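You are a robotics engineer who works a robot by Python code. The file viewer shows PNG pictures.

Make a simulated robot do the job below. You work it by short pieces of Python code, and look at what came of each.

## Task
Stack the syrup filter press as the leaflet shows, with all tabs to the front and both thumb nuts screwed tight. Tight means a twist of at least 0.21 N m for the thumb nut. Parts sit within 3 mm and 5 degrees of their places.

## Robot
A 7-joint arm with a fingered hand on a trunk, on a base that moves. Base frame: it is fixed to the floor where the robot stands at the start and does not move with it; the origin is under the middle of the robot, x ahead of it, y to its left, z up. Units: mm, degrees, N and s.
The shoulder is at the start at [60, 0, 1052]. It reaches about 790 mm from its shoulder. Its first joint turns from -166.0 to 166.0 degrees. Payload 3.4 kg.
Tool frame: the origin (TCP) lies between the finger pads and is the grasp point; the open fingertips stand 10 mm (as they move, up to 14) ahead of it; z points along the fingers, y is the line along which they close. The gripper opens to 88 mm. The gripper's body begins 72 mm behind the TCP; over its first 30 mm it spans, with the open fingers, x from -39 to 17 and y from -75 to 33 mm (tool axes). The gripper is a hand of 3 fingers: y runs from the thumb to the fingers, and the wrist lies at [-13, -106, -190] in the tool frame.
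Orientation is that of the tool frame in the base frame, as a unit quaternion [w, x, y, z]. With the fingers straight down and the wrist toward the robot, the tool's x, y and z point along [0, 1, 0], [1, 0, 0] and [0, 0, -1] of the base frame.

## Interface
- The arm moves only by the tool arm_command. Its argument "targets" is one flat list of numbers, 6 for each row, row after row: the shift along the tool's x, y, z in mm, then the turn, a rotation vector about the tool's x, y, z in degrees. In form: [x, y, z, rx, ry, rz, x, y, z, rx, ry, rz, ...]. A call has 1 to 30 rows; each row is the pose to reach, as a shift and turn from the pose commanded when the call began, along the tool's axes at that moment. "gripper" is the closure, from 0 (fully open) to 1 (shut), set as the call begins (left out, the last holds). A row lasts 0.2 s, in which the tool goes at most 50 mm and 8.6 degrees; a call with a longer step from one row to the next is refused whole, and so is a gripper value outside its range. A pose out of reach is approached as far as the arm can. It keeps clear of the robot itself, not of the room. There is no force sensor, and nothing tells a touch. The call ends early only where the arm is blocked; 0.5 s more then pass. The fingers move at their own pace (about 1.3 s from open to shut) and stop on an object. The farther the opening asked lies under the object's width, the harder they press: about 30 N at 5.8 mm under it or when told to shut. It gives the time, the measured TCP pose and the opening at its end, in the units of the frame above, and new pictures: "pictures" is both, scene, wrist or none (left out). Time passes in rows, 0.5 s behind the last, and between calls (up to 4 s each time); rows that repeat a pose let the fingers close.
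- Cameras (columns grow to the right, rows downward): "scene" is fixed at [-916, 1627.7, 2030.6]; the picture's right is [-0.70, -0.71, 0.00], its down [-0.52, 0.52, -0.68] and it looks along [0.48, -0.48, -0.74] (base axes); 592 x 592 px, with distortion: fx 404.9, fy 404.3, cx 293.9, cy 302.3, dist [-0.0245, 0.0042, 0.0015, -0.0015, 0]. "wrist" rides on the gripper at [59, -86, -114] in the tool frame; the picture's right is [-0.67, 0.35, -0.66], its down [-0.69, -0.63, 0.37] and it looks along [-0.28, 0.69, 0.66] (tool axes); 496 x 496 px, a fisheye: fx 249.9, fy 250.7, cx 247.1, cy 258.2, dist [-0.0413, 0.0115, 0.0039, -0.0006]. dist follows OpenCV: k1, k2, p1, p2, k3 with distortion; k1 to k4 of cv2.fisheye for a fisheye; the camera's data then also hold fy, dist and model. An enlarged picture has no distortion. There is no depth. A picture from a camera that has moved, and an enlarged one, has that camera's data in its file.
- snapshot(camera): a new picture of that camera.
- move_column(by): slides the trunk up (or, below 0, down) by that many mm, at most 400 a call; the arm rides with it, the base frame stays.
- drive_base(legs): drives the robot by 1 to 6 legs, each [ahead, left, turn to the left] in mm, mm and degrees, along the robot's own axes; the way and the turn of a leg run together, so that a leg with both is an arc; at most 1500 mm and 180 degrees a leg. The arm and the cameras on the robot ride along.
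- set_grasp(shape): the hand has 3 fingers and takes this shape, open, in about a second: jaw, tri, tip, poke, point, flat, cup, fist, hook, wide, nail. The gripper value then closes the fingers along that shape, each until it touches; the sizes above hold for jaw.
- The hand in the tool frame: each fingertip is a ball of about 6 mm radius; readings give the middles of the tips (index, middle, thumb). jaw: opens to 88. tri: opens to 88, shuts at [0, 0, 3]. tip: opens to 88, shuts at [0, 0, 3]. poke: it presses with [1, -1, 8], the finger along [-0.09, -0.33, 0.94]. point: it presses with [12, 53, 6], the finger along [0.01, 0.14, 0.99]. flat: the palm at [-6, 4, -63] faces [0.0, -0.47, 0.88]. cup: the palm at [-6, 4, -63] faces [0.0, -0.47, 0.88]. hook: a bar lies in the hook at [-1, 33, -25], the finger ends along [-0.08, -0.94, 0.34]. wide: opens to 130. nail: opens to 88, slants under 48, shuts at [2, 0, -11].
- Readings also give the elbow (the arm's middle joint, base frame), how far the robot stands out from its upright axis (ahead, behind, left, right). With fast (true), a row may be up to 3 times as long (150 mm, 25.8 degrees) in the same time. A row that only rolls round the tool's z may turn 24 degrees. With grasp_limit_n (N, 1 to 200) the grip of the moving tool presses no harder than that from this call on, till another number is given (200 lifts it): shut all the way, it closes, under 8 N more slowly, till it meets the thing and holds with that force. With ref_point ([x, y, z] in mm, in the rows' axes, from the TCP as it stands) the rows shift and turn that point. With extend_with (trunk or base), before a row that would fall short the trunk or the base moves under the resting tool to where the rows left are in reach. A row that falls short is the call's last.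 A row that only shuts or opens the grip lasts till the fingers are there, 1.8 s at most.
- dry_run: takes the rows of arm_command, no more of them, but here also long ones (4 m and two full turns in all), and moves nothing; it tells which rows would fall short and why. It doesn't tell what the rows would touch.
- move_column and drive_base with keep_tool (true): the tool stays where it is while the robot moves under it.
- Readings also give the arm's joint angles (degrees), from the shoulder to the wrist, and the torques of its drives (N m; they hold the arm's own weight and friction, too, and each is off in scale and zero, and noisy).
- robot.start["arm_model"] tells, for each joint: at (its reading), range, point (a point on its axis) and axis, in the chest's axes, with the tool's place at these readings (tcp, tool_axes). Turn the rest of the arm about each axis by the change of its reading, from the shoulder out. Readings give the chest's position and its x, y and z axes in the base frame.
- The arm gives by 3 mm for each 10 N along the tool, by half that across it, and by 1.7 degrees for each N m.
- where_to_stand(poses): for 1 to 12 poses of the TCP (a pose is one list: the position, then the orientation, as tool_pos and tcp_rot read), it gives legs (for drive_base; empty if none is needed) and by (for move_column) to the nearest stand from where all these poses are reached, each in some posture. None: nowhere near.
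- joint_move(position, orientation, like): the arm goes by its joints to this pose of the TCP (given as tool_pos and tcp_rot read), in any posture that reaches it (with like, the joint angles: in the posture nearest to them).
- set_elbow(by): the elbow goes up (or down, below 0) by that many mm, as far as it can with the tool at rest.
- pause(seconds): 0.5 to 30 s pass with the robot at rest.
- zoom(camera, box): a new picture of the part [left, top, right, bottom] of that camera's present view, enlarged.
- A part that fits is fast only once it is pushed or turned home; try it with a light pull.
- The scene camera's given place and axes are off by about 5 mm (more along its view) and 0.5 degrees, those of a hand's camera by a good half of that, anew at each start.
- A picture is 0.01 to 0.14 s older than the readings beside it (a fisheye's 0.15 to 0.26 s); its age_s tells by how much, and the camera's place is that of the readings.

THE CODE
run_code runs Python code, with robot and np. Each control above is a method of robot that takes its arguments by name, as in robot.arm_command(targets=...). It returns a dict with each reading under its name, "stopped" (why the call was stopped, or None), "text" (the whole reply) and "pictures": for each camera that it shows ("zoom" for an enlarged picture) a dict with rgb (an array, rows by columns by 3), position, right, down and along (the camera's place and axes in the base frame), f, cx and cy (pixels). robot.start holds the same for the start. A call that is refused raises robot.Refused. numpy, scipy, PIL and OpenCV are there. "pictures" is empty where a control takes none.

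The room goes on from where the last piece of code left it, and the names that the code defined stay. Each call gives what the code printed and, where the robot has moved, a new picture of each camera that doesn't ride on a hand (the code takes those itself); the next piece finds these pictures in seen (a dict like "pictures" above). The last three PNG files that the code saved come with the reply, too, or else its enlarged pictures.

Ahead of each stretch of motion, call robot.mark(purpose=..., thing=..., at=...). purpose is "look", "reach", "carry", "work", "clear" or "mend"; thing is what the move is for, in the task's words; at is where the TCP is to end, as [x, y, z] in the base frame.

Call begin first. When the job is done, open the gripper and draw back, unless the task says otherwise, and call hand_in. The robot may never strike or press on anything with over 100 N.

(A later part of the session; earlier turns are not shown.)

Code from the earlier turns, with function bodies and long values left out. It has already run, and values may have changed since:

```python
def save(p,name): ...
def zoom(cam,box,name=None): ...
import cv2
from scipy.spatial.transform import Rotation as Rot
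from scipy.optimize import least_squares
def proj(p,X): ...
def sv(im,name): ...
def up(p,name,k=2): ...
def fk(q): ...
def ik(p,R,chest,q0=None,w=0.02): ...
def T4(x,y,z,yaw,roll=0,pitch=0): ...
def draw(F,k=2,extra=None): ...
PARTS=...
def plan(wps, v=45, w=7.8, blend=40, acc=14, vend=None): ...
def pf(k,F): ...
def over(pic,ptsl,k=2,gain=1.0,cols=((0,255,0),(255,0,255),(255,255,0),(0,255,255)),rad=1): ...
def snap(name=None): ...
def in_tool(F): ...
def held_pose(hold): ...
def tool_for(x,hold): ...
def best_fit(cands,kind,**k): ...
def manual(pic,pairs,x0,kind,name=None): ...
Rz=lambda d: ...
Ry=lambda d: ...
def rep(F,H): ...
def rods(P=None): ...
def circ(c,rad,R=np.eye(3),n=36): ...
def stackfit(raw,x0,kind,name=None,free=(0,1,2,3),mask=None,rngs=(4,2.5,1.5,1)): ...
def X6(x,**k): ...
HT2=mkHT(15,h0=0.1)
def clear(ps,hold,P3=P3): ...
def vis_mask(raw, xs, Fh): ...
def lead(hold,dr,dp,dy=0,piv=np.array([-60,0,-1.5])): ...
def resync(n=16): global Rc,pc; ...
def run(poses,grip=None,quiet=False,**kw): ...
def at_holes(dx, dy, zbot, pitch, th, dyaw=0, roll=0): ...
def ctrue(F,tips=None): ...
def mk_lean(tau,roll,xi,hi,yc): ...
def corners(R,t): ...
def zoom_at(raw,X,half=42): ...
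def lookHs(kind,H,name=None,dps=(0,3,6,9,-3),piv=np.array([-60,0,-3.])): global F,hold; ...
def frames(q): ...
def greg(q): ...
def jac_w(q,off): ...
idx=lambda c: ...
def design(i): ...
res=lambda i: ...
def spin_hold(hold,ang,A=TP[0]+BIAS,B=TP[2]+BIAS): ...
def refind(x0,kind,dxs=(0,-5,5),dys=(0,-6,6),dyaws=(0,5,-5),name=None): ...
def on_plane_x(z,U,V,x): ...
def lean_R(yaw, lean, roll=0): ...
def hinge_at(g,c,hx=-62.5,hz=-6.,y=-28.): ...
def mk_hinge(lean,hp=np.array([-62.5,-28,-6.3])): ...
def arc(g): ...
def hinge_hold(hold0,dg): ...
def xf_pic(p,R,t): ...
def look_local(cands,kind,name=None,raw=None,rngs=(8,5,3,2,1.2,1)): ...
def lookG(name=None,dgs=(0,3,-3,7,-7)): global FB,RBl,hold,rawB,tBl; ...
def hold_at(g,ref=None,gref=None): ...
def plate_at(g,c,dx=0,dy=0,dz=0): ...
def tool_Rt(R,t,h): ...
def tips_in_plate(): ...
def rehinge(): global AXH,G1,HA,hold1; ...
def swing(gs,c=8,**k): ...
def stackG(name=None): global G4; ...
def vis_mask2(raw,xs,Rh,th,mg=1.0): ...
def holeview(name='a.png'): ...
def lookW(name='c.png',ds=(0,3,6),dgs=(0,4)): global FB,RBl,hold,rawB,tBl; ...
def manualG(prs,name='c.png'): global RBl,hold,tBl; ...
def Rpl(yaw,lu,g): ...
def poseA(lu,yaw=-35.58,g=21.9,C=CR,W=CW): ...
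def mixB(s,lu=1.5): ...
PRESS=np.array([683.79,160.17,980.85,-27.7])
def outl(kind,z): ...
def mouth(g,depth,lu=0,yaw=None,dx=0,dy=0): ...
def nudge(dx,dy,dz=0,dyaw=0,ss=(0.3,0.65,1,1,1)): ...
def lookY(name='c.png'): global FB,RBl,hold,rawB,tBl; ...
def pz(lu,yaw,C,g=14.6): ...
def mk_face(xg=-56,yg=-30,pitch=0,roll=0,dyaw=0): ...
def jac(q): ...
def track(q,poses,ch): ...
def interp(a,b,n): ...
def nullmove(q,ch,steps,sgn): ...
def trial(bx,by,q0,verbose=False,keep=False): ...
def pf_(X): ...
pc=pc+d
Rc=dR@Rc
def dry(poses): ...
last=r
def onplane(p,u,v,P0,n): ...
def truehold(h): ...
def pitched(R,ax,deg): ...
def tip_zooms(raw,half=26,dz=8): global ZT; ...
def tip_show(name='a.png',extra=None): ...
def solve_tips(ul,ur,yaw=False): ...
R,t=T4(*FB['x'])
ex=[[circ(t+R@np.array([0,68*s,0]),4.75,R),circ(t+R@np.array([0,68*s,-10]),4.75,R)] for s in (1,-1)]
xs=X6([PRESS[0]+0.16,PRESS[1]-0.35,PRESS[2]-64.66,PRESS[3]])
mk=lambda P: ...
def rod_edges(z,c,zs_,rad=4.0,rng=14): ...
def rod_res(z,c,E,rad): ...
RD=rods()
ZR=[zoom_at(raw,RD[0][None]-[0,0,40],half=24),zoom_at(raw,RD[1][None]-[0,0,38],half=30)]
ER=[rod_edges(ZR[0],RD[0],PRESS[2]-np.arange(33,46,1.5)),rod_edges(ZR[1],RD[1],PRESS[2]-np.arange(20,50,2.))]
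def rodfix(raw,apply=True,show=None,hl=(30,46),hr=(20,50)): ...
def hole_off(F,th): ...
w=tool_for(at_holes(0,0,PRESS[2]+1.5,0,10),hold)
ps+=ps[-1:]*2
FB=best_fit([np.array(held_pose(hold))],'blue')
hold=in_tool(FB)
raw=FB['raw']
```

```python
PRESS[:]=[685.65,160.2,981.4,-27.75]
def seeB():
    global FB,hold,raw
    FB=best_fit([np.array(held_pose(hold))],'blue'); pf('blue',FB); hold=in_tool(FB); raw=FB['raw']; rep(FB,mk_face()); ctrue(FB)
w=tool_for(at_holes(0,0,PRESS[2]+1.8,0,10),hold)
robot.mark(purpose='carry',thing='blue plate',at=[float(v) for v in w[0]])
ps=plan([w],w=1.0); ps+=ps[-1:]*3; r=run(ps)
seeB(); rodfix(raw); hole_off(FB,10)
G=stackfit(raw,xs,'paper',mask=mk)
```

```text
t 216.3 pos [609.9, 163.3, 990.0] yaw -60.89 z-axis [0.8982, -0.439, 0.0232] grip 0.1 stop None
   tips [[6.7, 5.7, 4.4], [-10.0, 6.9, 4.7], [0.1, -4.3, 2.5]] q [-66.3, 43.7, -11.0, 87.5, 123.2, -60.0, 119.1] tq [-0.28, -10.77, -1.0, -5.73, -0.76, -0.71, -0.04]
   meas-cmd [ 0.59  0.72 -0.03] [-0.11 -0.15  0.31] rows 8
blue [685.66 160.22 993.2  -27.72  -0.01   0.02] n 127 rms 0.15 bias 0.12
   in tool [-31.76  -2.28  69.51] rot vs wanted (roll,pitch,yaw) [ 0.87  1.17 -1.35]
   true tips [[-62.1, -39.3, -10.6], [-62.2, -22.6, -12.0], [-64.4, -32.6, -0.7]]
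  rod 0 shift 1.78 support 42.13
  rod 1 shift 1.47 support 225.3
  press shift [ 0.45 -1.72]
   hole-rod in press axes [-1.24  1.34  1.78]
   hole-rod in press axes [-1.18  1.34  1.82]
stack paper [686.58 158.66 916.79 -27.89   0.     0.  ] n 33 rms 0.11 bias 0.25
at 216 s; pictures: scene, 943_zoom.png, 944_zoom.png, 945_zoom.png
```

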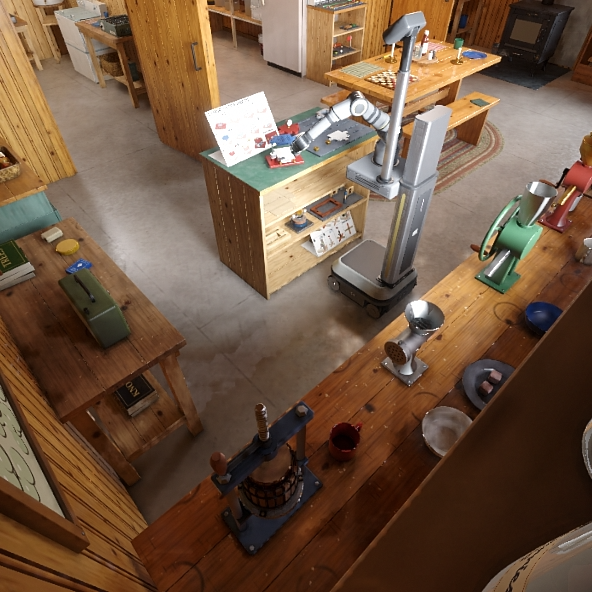

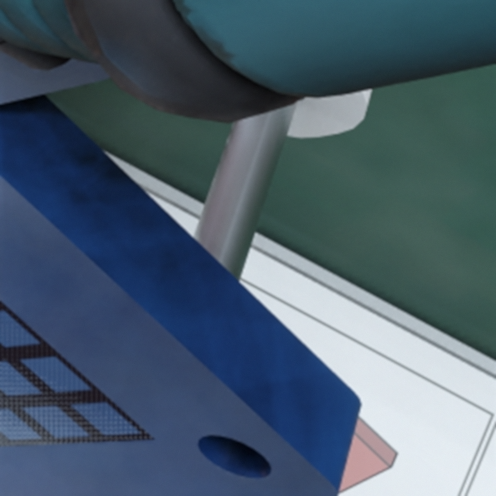

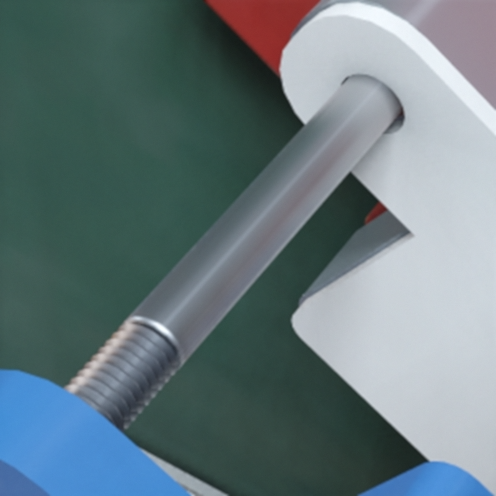

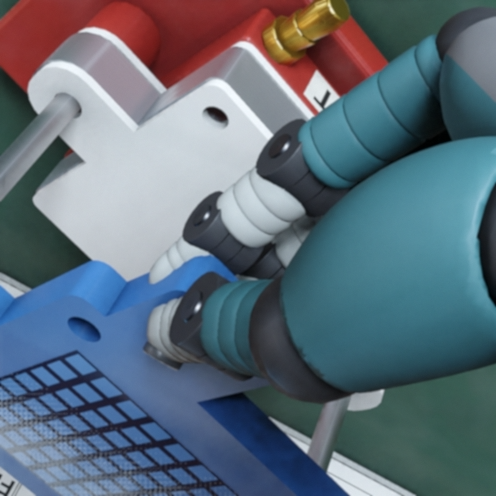

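```python
w0=tool_for(at_holes(0,0,PRESS[2]+1.3,0,10),hold); w1=tool_for(at_holes(0,0,PRESS[2]-5,0,10),hold)
robot.mark(purpose='carry',thing='blue plate',at=[float(v) for v in w1[0]])
ps=[w0,w0]+[(w0[0]+(w1[0]-w0[0])*s,w0[1]) for s in (0.25,0.5,0.75,1,1)]; r=run(ps)
seeB(); rodfix(raw,hl=(36,50),hr=(24,50)); hole_off(FB,10)
zs=zoom('scene',[268,124,308,164],'s.png'); sv(draw(FB),'b.png')
```

```text
t 217.9 pos [609.6, 160.1, 982.9] yaw -60.70 z-axis [0.8971, -0.4411, 0.0257] grip 0.1 stop None
   tips [[6.7, 5.7, 4.4], [-10.0, 6.9, 4.7], [0.1, -4.3, 2.5]] q [-66.3, 44.1, -11.2, 88.3, 122.6, -59.2, 120.3] tq [-0.21, -10.69, -1.04, -4.96, -0.62, -0.73, 0.05]
   meas-cmd [-0.15 -0.77 -0.3 ] [-0.26 -0.22  0.2 ] rows 7
blue [685.98 158.95 985.44 -23.09   1.58   0.13] n 45 rms 0.22 bias 0.12
   in tool [-32.15  -1.33  69.17] rot vs wanted (roll,pitch,yaw) [2.49 1.31 3.29]
   true tips [[-64.8, -34.8, -8.8], [-63.5, -18.2, -10.7], [-66.5, -27.6, 0.9]]
  rod 0 shift -1.34 support 12.07
  rod 1 shift -1.5 support 169.26
  press shift [0.36 1.47]
   hole-rod in press axes [-5.53 -1.08 -4.08]
   hole-rod in press axes [ 5.52 -0.58 -7.83]
at 218 s; pictures: scene, s.png, b.png
```

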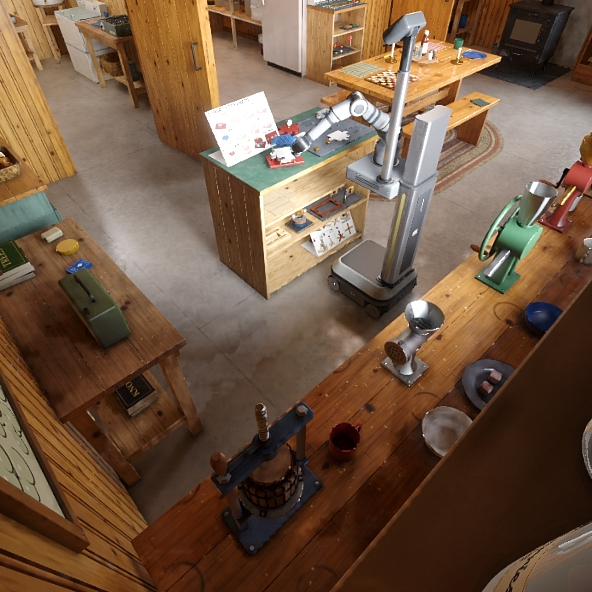

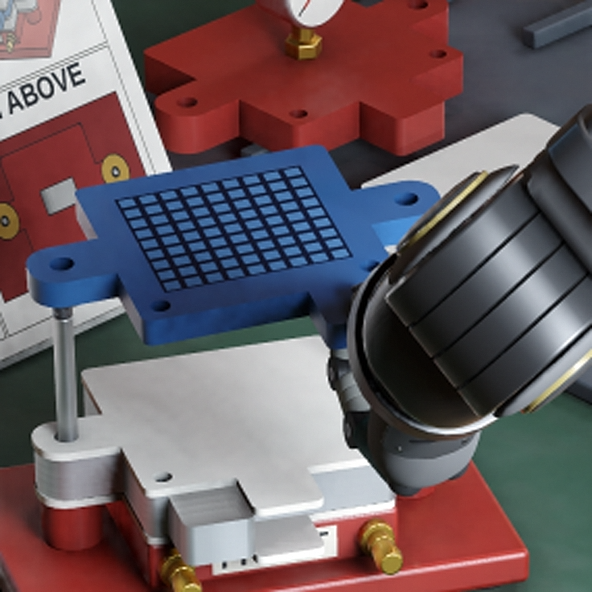

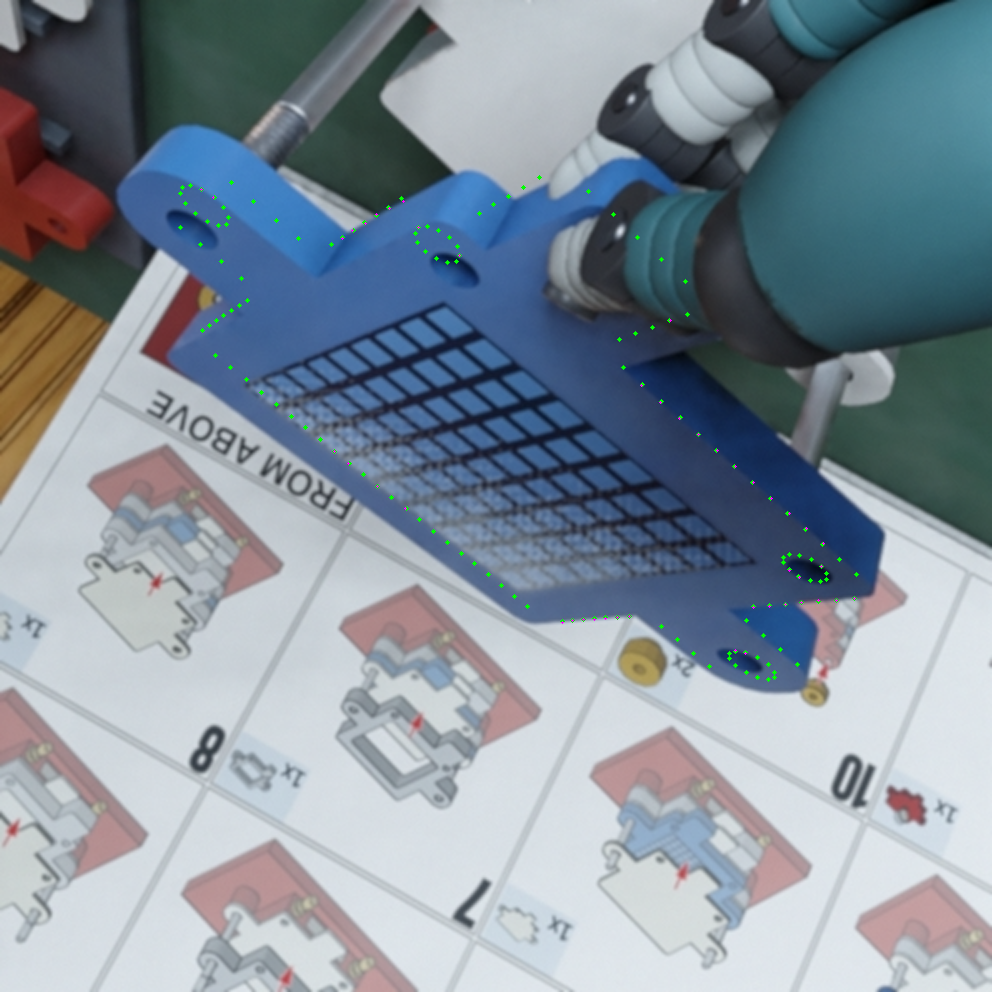

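```python
pairs=[((0,-68,0),(192,229)),((0,68,0),(741,662)),((-41,-41,0),(455,270)),((-41,41,0),(808,571)),((49,49,0),(528,621)),((49,-49,0),(170,356))]
Fm=manual(FB['pic'],pairs,FB['x'],'blue','b.png'); Fm['raw']=raw; FB=Fm; pf('blue',FB); hold=in_tool(FB); rep(FB,mk_face()); ctrue(FB); hole_off(FB,10)
G=stackfit(raw,xs,'paper',mask=mk)
R,t=T4(*FB['x'])
ZT=[zoom_at(raw,c[None]-[0,0,dz],half=30) for c,dz in zip(rods(),(0,5))]
ex=[[circ(t+R@np.array([0,68*s,0]),4.75,R),circ(t+R@np.array([0,68*s,-10]),4.75,R)] for s in (1,-1)]
tip_show('a.png',ex)
```

```text
blue [686.06 159.59 988.1  -27.12  -1.8   -2.53] n 125 rms 0.14 bias 0.12
   in tool [-32.72  -4.01  69.01] rot vs wanted (roll,pitch,yaw) [-0.94 -1.35 -0.77]
   true tips [[-62.5, -39.3, -10.8], [-62.5, -22.6, -11.7], [-64.3, -32.9, -0.6]]
   hole-rod in press axes [-0.39 -0.84 -5.42]
   hole-rod in press axes [ 0.9  -0.77 -1.16]
stack paper [687.07 160.1  915.5  -28.02   0.     0.  ] n 32 rms 0.13 bias 0.25
at 218 s; pictures: b.png, a.png
```

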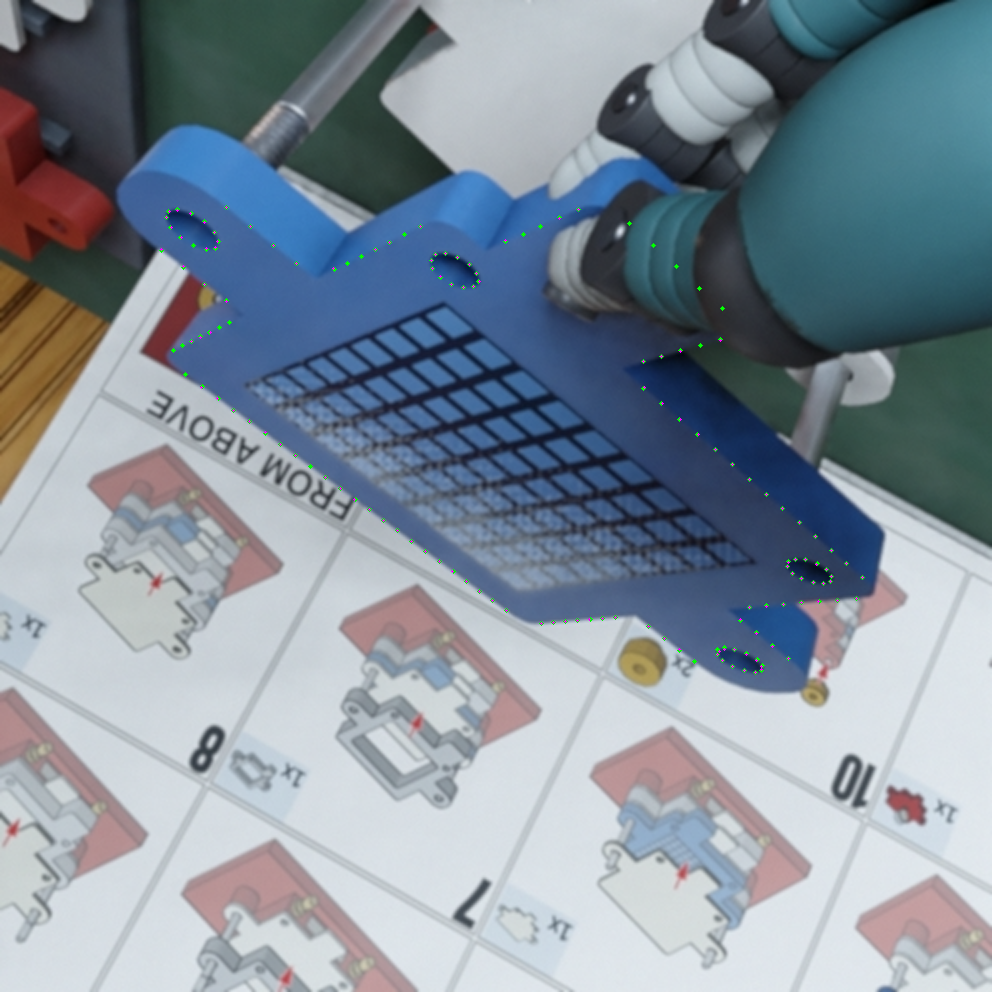

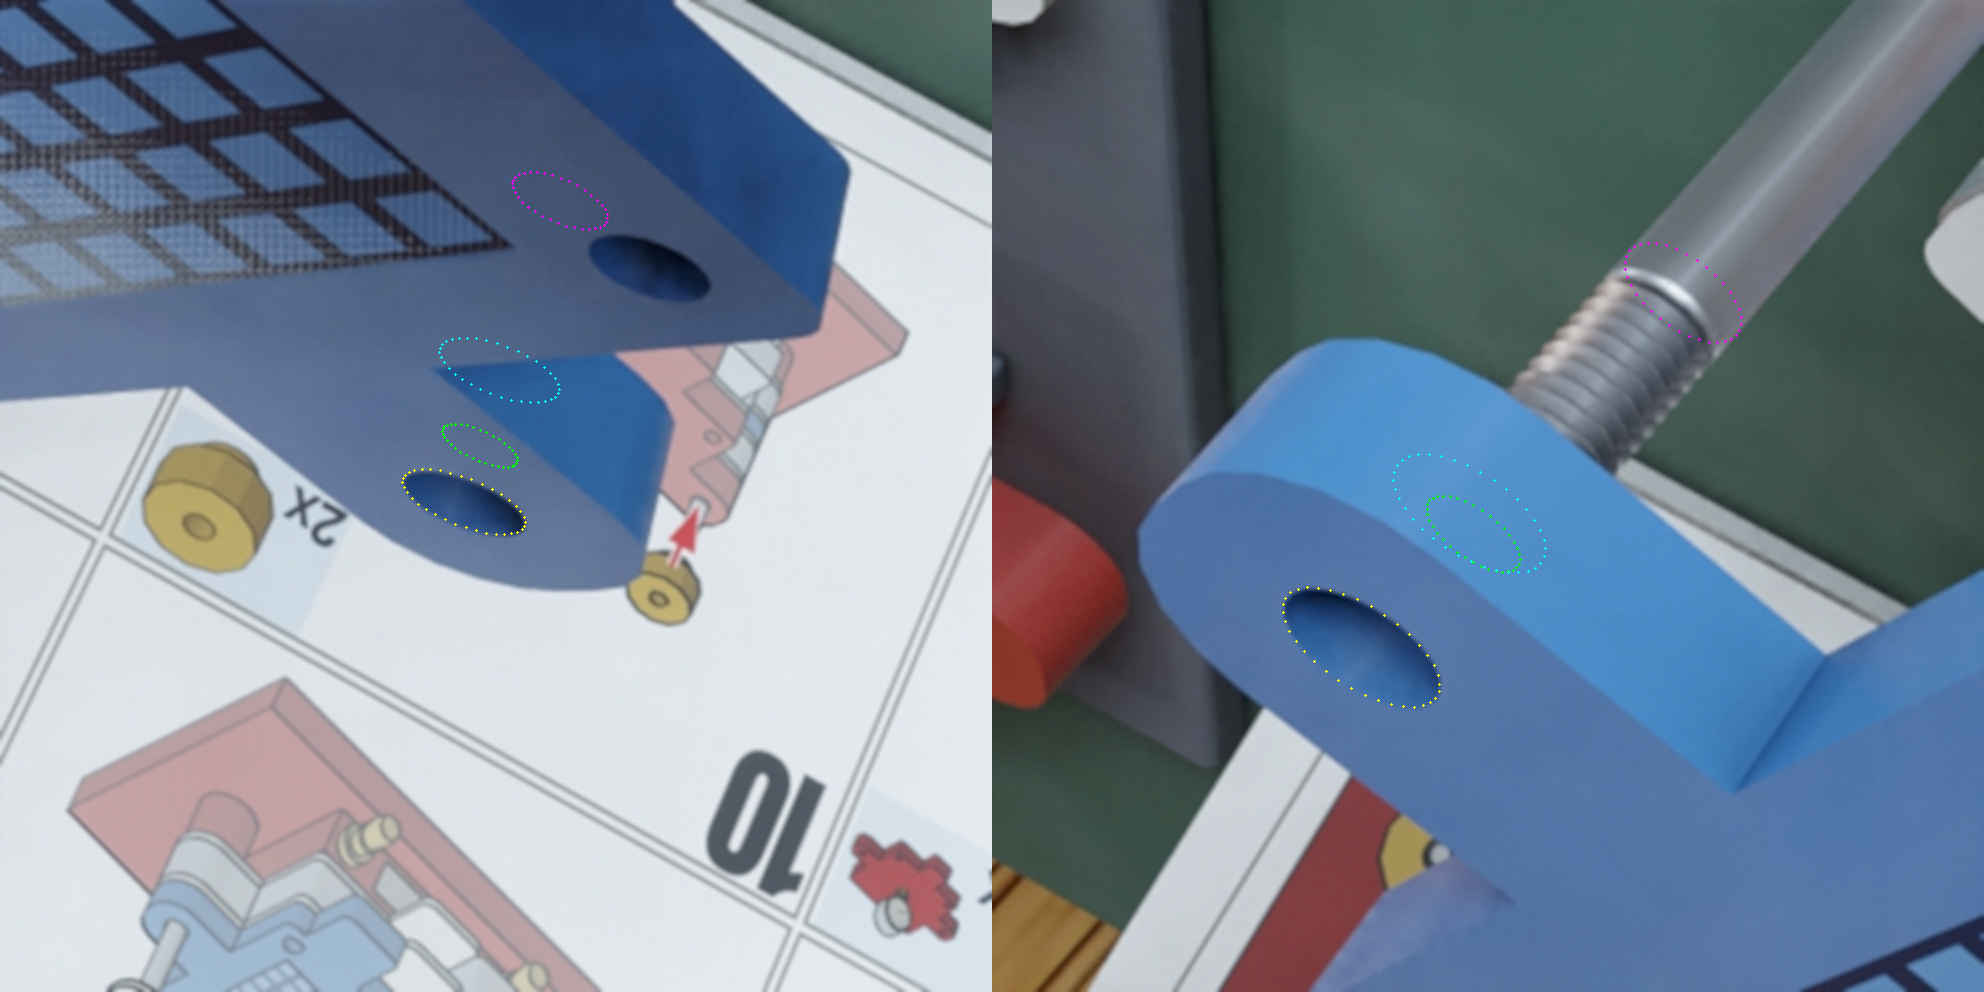

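```python
PRESS[2]=980.4
def swing_about(c,deg,d):
    Rr=Rz(deg); return (c+Rr@(pc-c)+Rz(PRESS[3])@np.array(d,float),Rr@Rc)
w=swing_about(rods()[0],-0.75,[0.1,1.1,0.3])
robot.mark(purpose='carry',thing='blue plate',at=[float(v) for v in w[0]])
r=run([((pc+w[0])/2,w[1]),w,w,w])
def seeB2(extra=((0,0),)):
    global FB,hold,raw
    FB=best_fit([np.array(held_pose(lead(hold,dr,dp,piv=np.array([-63,-30,-5])))) for dr,dp in extra],'blue'); pf('blue',FB); hold=in_tool(FB); raw=FB['raw']; rep(FB,mk_face()); ctrue(FB)
seeB2([(0,0),(1.8,2.5),(1,1.2)]); rodfix(raw,hl=(36,50),hr=(24,50)); hole_off(FB,10); sv(draw(FB),'b.png')
```

```text
t 218.8 pos [609.9, 162.4, 982.0] yaw -71.06 z-axis [0.8904, -0.4549, 0.0188] grip 0.1 stop None
   tips [[6.7, 5.7, 4.4], [-10.0, 6.9, 4.7], [0.1, -4.3, 2.5]] q [-65.9, 45.3, -10.7, 86.1, 123.8, -60.5, 119.4] tq [-0.22, -10.99, -1.04, -5.82, -0.75, -0.69, -0.04]
   meas-cmd [ 0.32 -0.82 -1.5 ] [-0.1   0.15  0.07] rows 4
blue [685.91 160.26 986.79 -28.22  -0.39  -0.28] n 119 rms 0.21 bias 0.12
   in tool [-32.15  -2.38  69.33] rot vs wanted (roll,pitch,yaw) [ 0.47  0.89 -1.07]
   true tips [[-62.2, -39.3, -10.6], [-62.2, -22.6, -12.0], [-64.4, -32.7, -0.7]]
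  rod 0 shift -0.33 support 12.08
  rod 1 shift 0.2 support 169.26
  press shift [-0.91  0.13]
   hole-rod in press axes [ 0.84  0.26 -4.07]
   hole-rod in press axes [-0.28  0.27 -3.14]
at 219 s; pictures: scene, b.png
```

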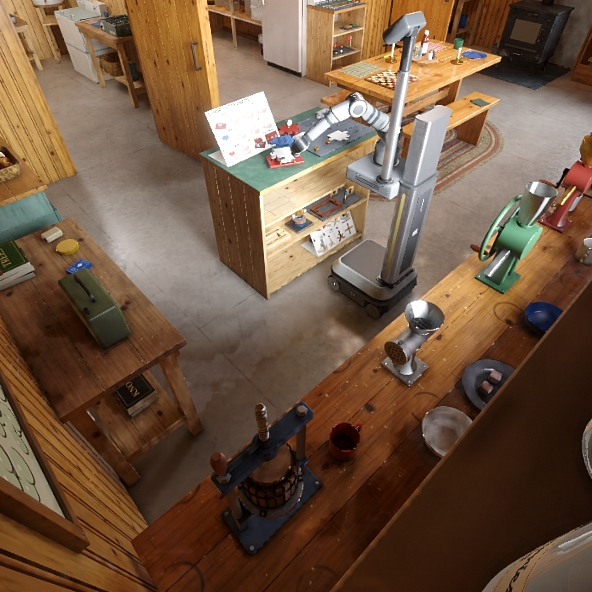

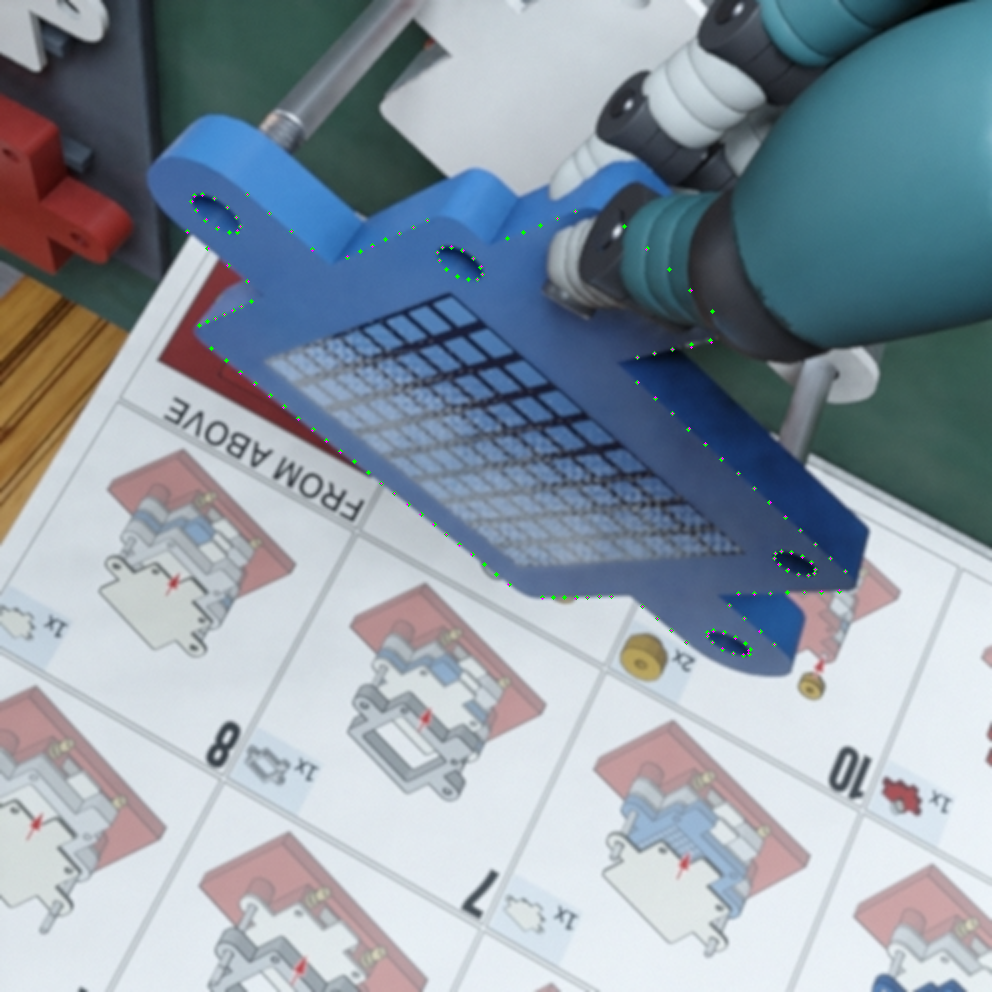

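```python
PRESS[:2]=[686.0,160.0]
w=tool_for(at_holes(0,0,PRESS[2]-64.66+7,0,10),hold)
robot.mark(purpose='carry',thing='blue plate',at=[float(v) for v in w[0]])
ps=plan([(w[0],w[1],9)],acc=5); ps+=ps[-1:]; print(dry(ps)); r=run(ps)
seeB2([(0,0),(0,-3),(0,-6),(2,-3),(-2,-3)]); sv(draw(FB),'b.png')
zs=zoom('scene',[268,124,308,164],'s.png')
```

```text
every row is in reach
t 220.8 pos [610.0, 163.5, 931.0] yaw -54.24 z-axis [0.8937, -0.4483, 0.0176] grip 0.1 stop None
   tips [[6.7, 5.7, 4.4], [-10.0, 5.9, 5.1], [0.1, -4.3, 2.5]] q [-66.9, 52.3, -12.2, 85.4, 122.8, -56.1, 125.2] tq [-0.23, -10.84, -1.35, -5.99, -0.78, -0.51, -0.05]
   meas-cmd [0.35 1.14 1.44] [-0.09 -0.09  0.04] rows 9
blue [685.6  159.54 933.58 -27.93   1.16  -0.14] n 120 rms 0.19 bias 0.12
   in tool [-31.55  -3.22  69.19] rot vs wanted (roll,pitch,yaw) [ 1.64  0.74 -1.26]
   true tips [[-62.0, -39.1, -10.5], [-61.6, -22.4, -11.2], [-64.1, -32.3, -0.8]]
at 221 s; pictures: scene, b.png, s.png
```

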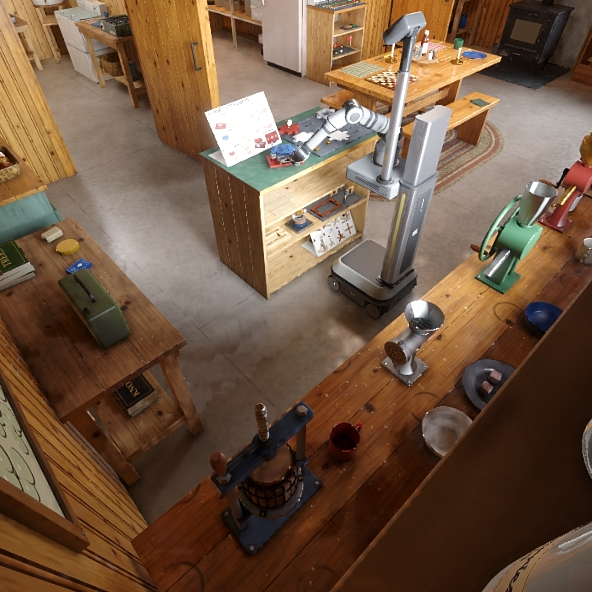

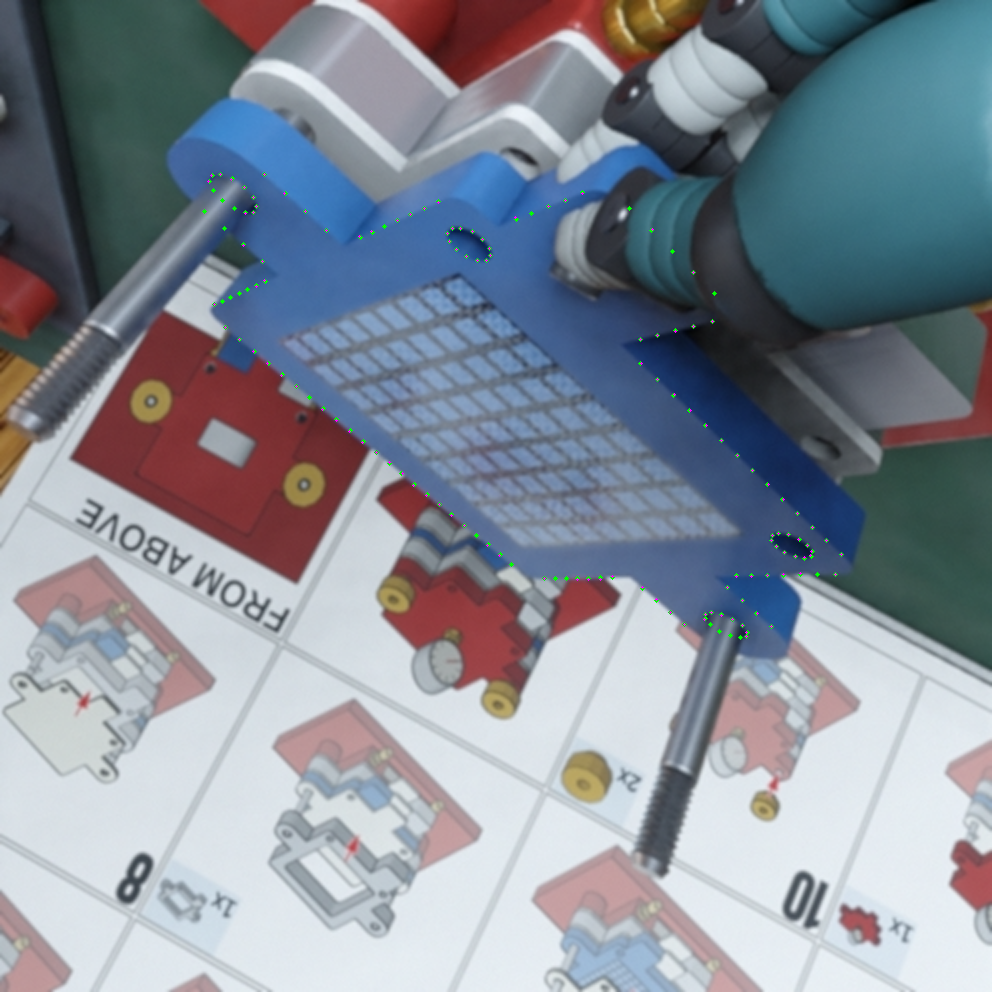

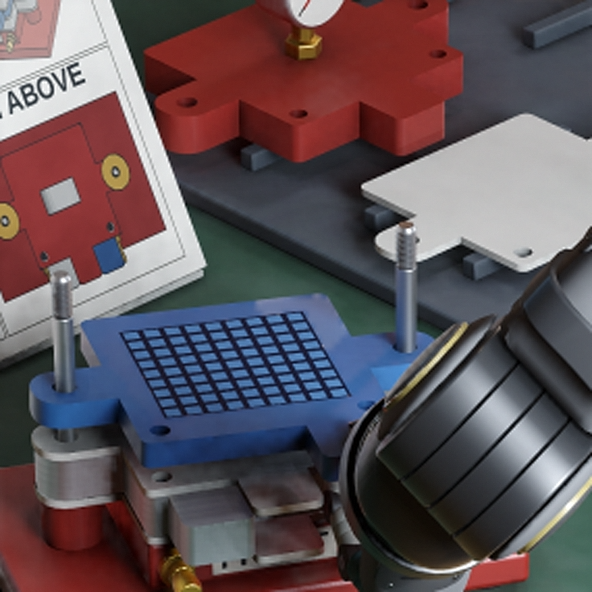

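```python
p=pc+[0,0,-2]
robot.mark(purpose='clear',thing='blue plate',at=[float(v) for v in p])
r=run([(p,Rc)]*3,grip=1-17/88)
raw=snap(); pic=zoom_at(raw,corners(*T4(*FB['x']))); save(pic,'z.png')
zs=zoom('scene',[268,124,308,164],'s.png')
Hp=lead(HT2,0,0)
def paper_poses(key):
    x=X6(PARTS[key][1]); return [tool_for(x,HT2),tool_for(at_holes(0,0,995,-5,3),lead(HT2,-4.5,7)),tool_for(at_holes(0,0,935,-5,3),lead(HT2,-4.5,7))]
for by in (-39,0,40,80):
    ch=np.array([259,by,1101.]); print(by)
    for key in ('P1','P2'):
        q=np.array([20,50,0,80,-30,60,90.])
        for k,(p,R) in enumerate(paper_poses(key)):
            q,e=ik(p,R,ch,q,w=0.1)
            if key=='P1' or k==0: print('   ',key,p.round(0),q.round(0),round(e,1))
```

```text
t 221.9 pos [610.5, 162.6, 927.4] yaw -54.81 z-axis [0.8926, -0.4504, 0.02] grip 20.0 stop None
   tips [[5.2, 17.3, 3.5], [-10.0, 16.9, 2.4], [0.2, -14.0, 1.8]] q [-66.9, 52.6, -12.3, 85.3, 122.7, -56.0, 125.4] tq [-0.1, -10.45, -0.91, -4.21, -0.39, -0.38, -0.1]
   meas-cmd [ 0.85  0.24 -0.16] [-0.23 -0.18 -0.1 ] rows 3
-39
    P1 [ 734. -109.  883.] [ -5.  45.   0.  90. -39.  70. 113.] 0.0
    P1 [632. 189. 996.] [-43.  35.  -1.  81.  -9.  97. 159.] 0.0
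    P1 [632. 189. 936.] [-50.  41. -12.  83.  -3.  88. 156.] 0.0
    P2 [ 596. -277.  883.] [ 13.  28. -10. 122. -57.  45. 110.] 0.0
0
    P1 [ 734. -109.  883.] [ -1.  45.  -1.  90. -41.  67. 109.] 0.0
    P1 [632. 189. 996.] [-37.  30.   1.  89. -12.  93. 157.] 0.0
    P1 [632. 189. 936.] [-45.  36.  -9.  92.  -7.  84. 155.] 0.0
    P2 [ 596. -277.  883.] [ 16.  30. -13. 118. -56.  41. 105.] 0.0
40
    P1 [ 734. -109.  883.] [  3.  45.  -3.  90. -42.  64. 106.] 0.0
    P1 [632. 189. 996.] [-31.  25.   3.  96. -14.  90. 154.] 0.0
    P1 [632. 189. 936.] [-38.  31.  -5.  99. -11.  81. 154.] 0.0
    P2 [ 596. -277.  883.] [ 20.  34. -15. 112. -55.  39.  99.] 0.0
80
    P1 [ 734. -109.  883.] [  7.  46.  -5.  88. -43.  62. 102.] 0.0
    P1 [632. 189. 996.] [-25.  21.   5. 102. -17.  87. 151.] 0.0
    P1 [632. 189. 936.] [-31.  28.  -2. 105. -15.  78. 152.] 0.0
    P2 [ 596. -277.  883.] [ 24.  37. -16. 106. -53.  37.  92.] 0.0
at 222 s; pictures: scene, z.png, s.png
```

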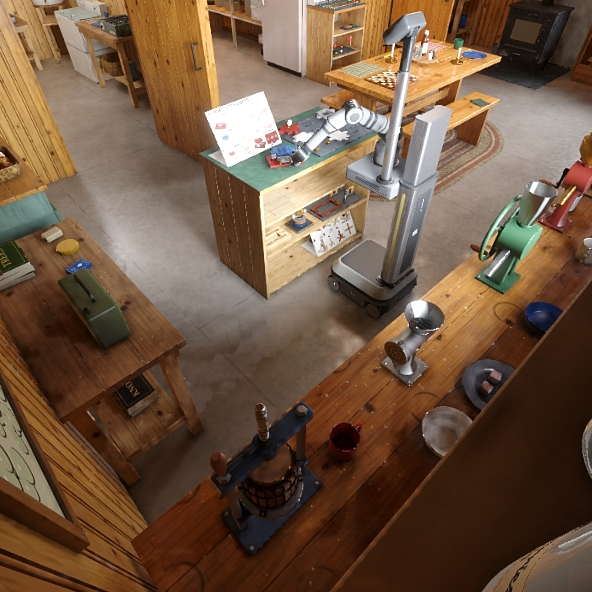

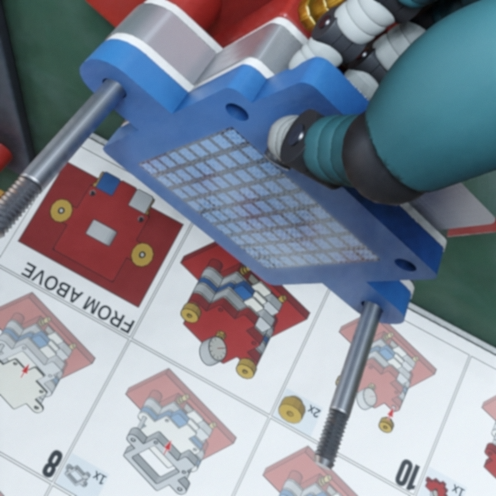

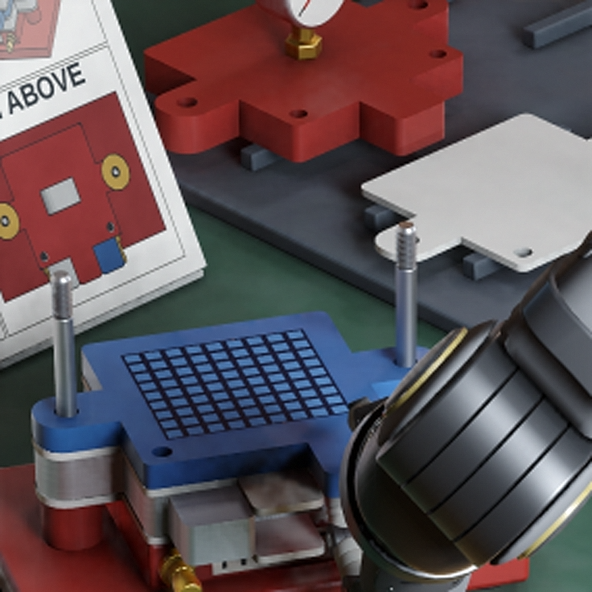

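```python
ch=np.array(last['chest position']); q0=np.array(last['joint angles'])
out1=(pc+Rz(PRESS[3])@np.array([-42,0,2.]),Rc)
q1=track(q0,interp((pc,Rc),out1,4),ch)[-1][0]; print(q1.round(0))
xP=X6(PARTS['P1'][1]); gP=tool_for(xP,HT2); DB=np.array([119,136,0.])
endp=(gP[0]-DB+[0,0,75],gP[1]); print(endp[0])
qe,e=ik(*endp,ch,np.array([10,30,0,110,-45,60,110.]),w=0.1); print(qe.round(0),e)
for s in np.linspace(0,1,11):
    P,Rq,pts=fk(q1+(qe-q1)*s); print('  ',(P+ch).round(0),Rq[:,2].round(2),Rq[:,1].round(2))
for nm_,path in [('straight',interp(out1,endp,30))]:
    o=track(q1,path,ch); print(nm_)
    for q,e in o[2::3]: print('   ',q.round(0),round(e,1))
```

```text
[-71.  52. -11.  86. 124. -60. 128.]
[ 615.34 -244.96  957.75]
[  4.  36.   4.  90. -42.  75. 104.] 0.013646894868186585
   [572. 182. 930.] [ 0.89 -0.45  0.02] [ 0.01 -0.01 -1.  ]
   [642. 208. 946.] [ 0.98 -0.19  0.05] [ 0.05  0.02 -1.  ]
   [691. 229. 961.] [0.99 0.09 0.07] [ 0.07  0.01 -1.  ]
   [720. 240. 968.] [0.93 0.36 0.05] [ 0.07 -0.05 -1.  ]
   [732. 235. 964.] [ 0.81  0.59 -0.04] [ 0.06 -0.16 -0.98]
   [731. 207. 950.] [ 0.64  0.74 -0.2 ] [ 0.06 -0.31 -0.95]
   [721. 154. 929.] [ 0.46  0.78 -0.42] [ 0.06 -0.49 -0.87]
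   [704.  75. 911.] [ 0.27  0.71 -0.65] [ 0.05 -0.68 -0.73]
   [681. -24. 905.] [ 0.09  0.53 -0.84] [ 0.04 -0.85 -0.53]
   [ 651. -135.  919.] [-0.08  0.27 -0.96] [ 0.02 -0.96 -0.28]
   [ 615. -245.  958.] [-0.26 -0.01 -0.97] [-0.01 -1.    0.02]
straight
    [-66.  40.  -9. 102. 122. -49. 116.] 0.0
    [-58.  30.  -8. 113. 122. -41.  98.] 0.0
    [-47.  22.  -5. 120. 129. -36.  72.] 0.0
    [-35.  18.  -1. 122. 140. -36.  41.] 0.0
    [-24.  16.   1. 120. 150. -41.  11.] 0.0
    [-15.  17.   2. 116. 155. -48. -13.] 0.0
    [-10.  21.   1. 110. 155. -56. -32.] 0.0
    [ -6.  25.   0. 103. 152. -64. -49.] 0.0
    [ -3.  30.  -1.  96. 147. -70. -64.] 0.0
    [ -1.  36.  -2.  90. 141. -74. -78.] 0.0
at 222 s; pictures: none, as the robot has not moved
```

```python
def wrist_path(qa,qb,Pts,ch):
    out=[];q=qa.copy();n=len(Pts)
    for k,P in enumerate(Pts):
        s=(k+1)/n; s=s*s*(3-2*s)*0.5+0.5*s; qq=qa+(qb-qa)*s
        def f(v):
            y=qq.copy(); y[[0,1,3]]=v; return fk(y)[0]+ch-P
        v=least_squares(f,q[[0,1,3]]).x; q=qq.copy(); q[[0,1,3]]=v; out.append((np.array(P),fk(q)[1],q.copy()))
    return out
def bez(C,n,ease=True):
    C=np.array(C,float); from math import comb
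    ss=np.arange(1,n+1)/n
    if ease: ss=ss*ss*(3-2*ss)*0.6+0.4*ss
    m=len(C)-1; return [sum(comb(m,i)*s**i*(1-s)**(m-i)*C[i] for i in range(m+1)) for s in ss]
Pts=bez([out1[0],[545,190,1010],[560,0,1030],endp[0]],22)
wp=wrist_path(q1,qe,Pts,ch)
# remove the model's small orientation error at both ends
E0=out1[1]@fk(q1)[1].T; E1=endp[1]@wp[-1][1].T; n=len(wp)
path=[(p,Rot.from_rotvec(Rot.from_matrix(E0).as_rotvec()*(1-(k+1)/n)+Rot.from_matrix(E1).as_rotvec()*(k+1)/n).as_matrix()@R) for k,(p,R,q) in enumerate(wp)]
head=[(pc+(out1[0]-pc)*s,Rc) for s in (0.12,0.4,0.75,1)]
full=head+path
prev=(pc,Rc)
for (p,R),o in zip(full,track(q0,full,ch)):
    print(p.round(0),R[:,2].round(2),round(np.linalg.norm(p-prev[0])),round(np.degrees(Rot.from_matrix(R@prev[1].T).magnitude()),1),o[0].round(0)); prev=(p,R)
print(dry(full))
```

```text
[605. 165. 928.] [ 0.89 -0.45  0.02] 5 0.0 [-67.  52. -12.  86. 123. -56. 126.]
[595. 170. 928.] [ 0.89 -0.45  0.02] 12 0.0 [-69.  52. -12.  86. 123. -57. 127.]
[582. 177. 929.] [ 0.89 -0.45  0.02] 15 0.0 [-70.  52. -11.  86. 124. -59. 127.]
[572. 182. 930.] [ 0.89 -0.45  0.02] 11 0.0 [-71.  52. -11.  86. 124. -60. 128.]
[571. 182. 935.] [ 0.93 -0.36  0.01] 5 5.7 [-72.  48. -11.  92. 121. -56. 127.]
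[569. 182. 941.] [ 0.97 -0.25  0.  ] 7 6.7 [-73.  44. -12.  98. 116. -51. 126.]
[566. 180. 949.] [ 0.99 -0.13 -0.02] 8 7.4 [-74.  39. -13. 105. 111. -46. 125.]
[564. 176. 957.] [ 1.    0.   -0.05] 9 7.8 [-74.  33. -14. 113. 105. -40. 124.]
[562. 170. 965.] [ 0.99  0.13 -0.08] 11 7.8 [-74.  27. -16. 120.  97. -33. 123.]
[561. 160. 973.] [ 0.96  0.26 -0.11] 12 7.6 [-72.  21. -18. 126.  88. -26. 123.]
[559. 148. 981.] [ 0.92  0.37 -0.14] 15 7.2 [-70.  15. -20. 131.  78. -19. 123.]
[559. 132. 988.] [ 0.86  0.47 -0.17] 17 6.7 [-67.   9. -23. 135.  67. -13. 123.]
[559. 112. 994.] [ 0.81  0.56 -0.2 ] 20 6.3 [-63.   5. -24. 138.  55.  -7. 124.]
[561.  89. 998.] [ 0.75  0.62 -0.24] 23 6.2 [-54.   1. -21. 140.  48.   0. 120.]
[ 563.   63. 1001.] [ 0.68  0.67 -0.3 ] 26 6.4 [-56.  -2. -30. 140.  35.   7. 122.]
[ 566.   35. 1002.] [ 0.62  0.69 -0.37] 29 6.9 [-51.  -4. -32. 139.  25.  14. 120.]
[ 570.    4. 1002.] [ 0.55  0.7  -0.47] 31 7.7 [-48.  -4. -34. 136.  17.  22. 118.]
[ 574.  -28. 1000.] [ 0.47  0.67 -0.57] 32 8.6 [-45.  -2. -36. 132.  11.  30. 114.]
[579. -61. 997.] [ 0.37  0.63 -0.68] 33 9.2 [-43.   2. -38. 126.   6.  38. 109.]
[585. -94. 992.] [ 0.27  0.56 -0.79] 34 9.6 [-41.   7. -40. 121.   3.  44. 104.]
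[ 591. -126.  987.] [ 0.17  0.46 -0.87] 33 9.6 [-39.  13. -41. 115.  -0.  50.  99.]
[ 596. -156.  981.] [ 0.06  0.36 -0.93] 31 9.3 [-37.  20. -41. 109.  -3.  55.  95.]
[ 602. -184.  974.] [-0.04  0.25 -0.97] 29 8.7 [-35.  27. -42. 103.  -6.  59.  91.]
[ 607. -208.  968.] [-0.13  0.15 -0.98] 26 7.8 [-33.  33. -42.  98.  -9.  62.  89.]
[ 612. -229.  962.] [-0.2   0.06 -0.98] 22 6.7 [-31.  39. -42.  93. -11.  64.  87.]
[ 615. -245.  958.] [-0.26 -0.01 -0.97] 17 5.5 [-30.  43. -42.  90. -13.  66.  86.]
every row is in reach
at 222 s; pictures: scene
```

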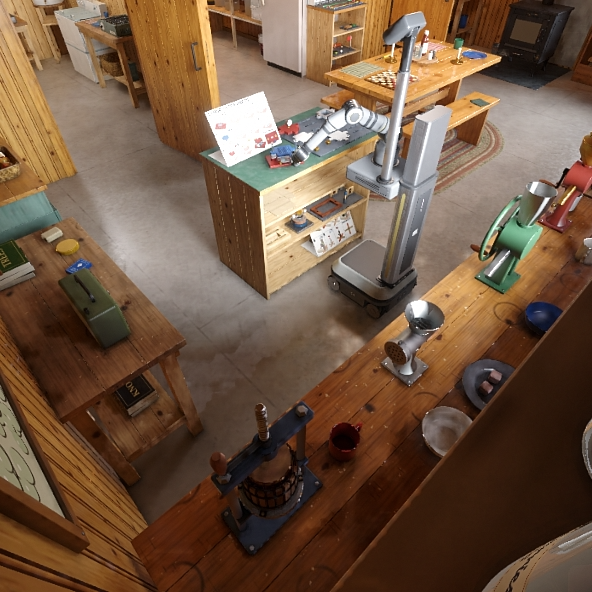

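```python
Pts=bez([out1[0],[545,190,1010],[560,0,1030],endp[0]],26)
wp=wrist_path(q1,qe,Pts,ch); n=len(wp)
path=[(p,Rot.from_rotvec(Rot.from_matrix(E0).as_rotvec()*(1-(k+1)/n)+Rot.from_matrix(E1).as_rotvec()*(k+1)/n).as_matrix()@R) for k,(p,R,q) in enumerate(wp)]
full=head+path; print(dry(full),max(np.degrees(Rot.from_matrix(a[1]@b[1].T).magnitude()) for a,b in zip(full,full[1:])))
robot.mark(purpose='clear',thing='blue plate',at=[float(v) for v in full[-1][0]])
r=run(full)
zs=zoom('scene',[266,122,308,164],'s.png'); raw=snap('w.png')
```

```text
every row is in reach 8.12600687620455
t 228.6 pos [615.8, -247.5, 958.5] yaw -90.22 z-axis [-0.2599, -0.0151, -0.9655] grip 18.2 stop None
   tips [[5.1, 14.6, 3.2], [-10.1, 15.4, 2.9], [-0.2, -14.6, 1.6]] q [-29.4, 43.1, -41.6, 89.3, -13.4, 66.4, 85.6] tq [0.24, -8.35, -1.65, -4.61, -0.32, 0.22, 0.02]
   meas-cmd [ 0.46 -2.54  0.75] [0.01 0.06 0.15] rows 30
at 229 s; pictures: scene, s.png, w.png
```

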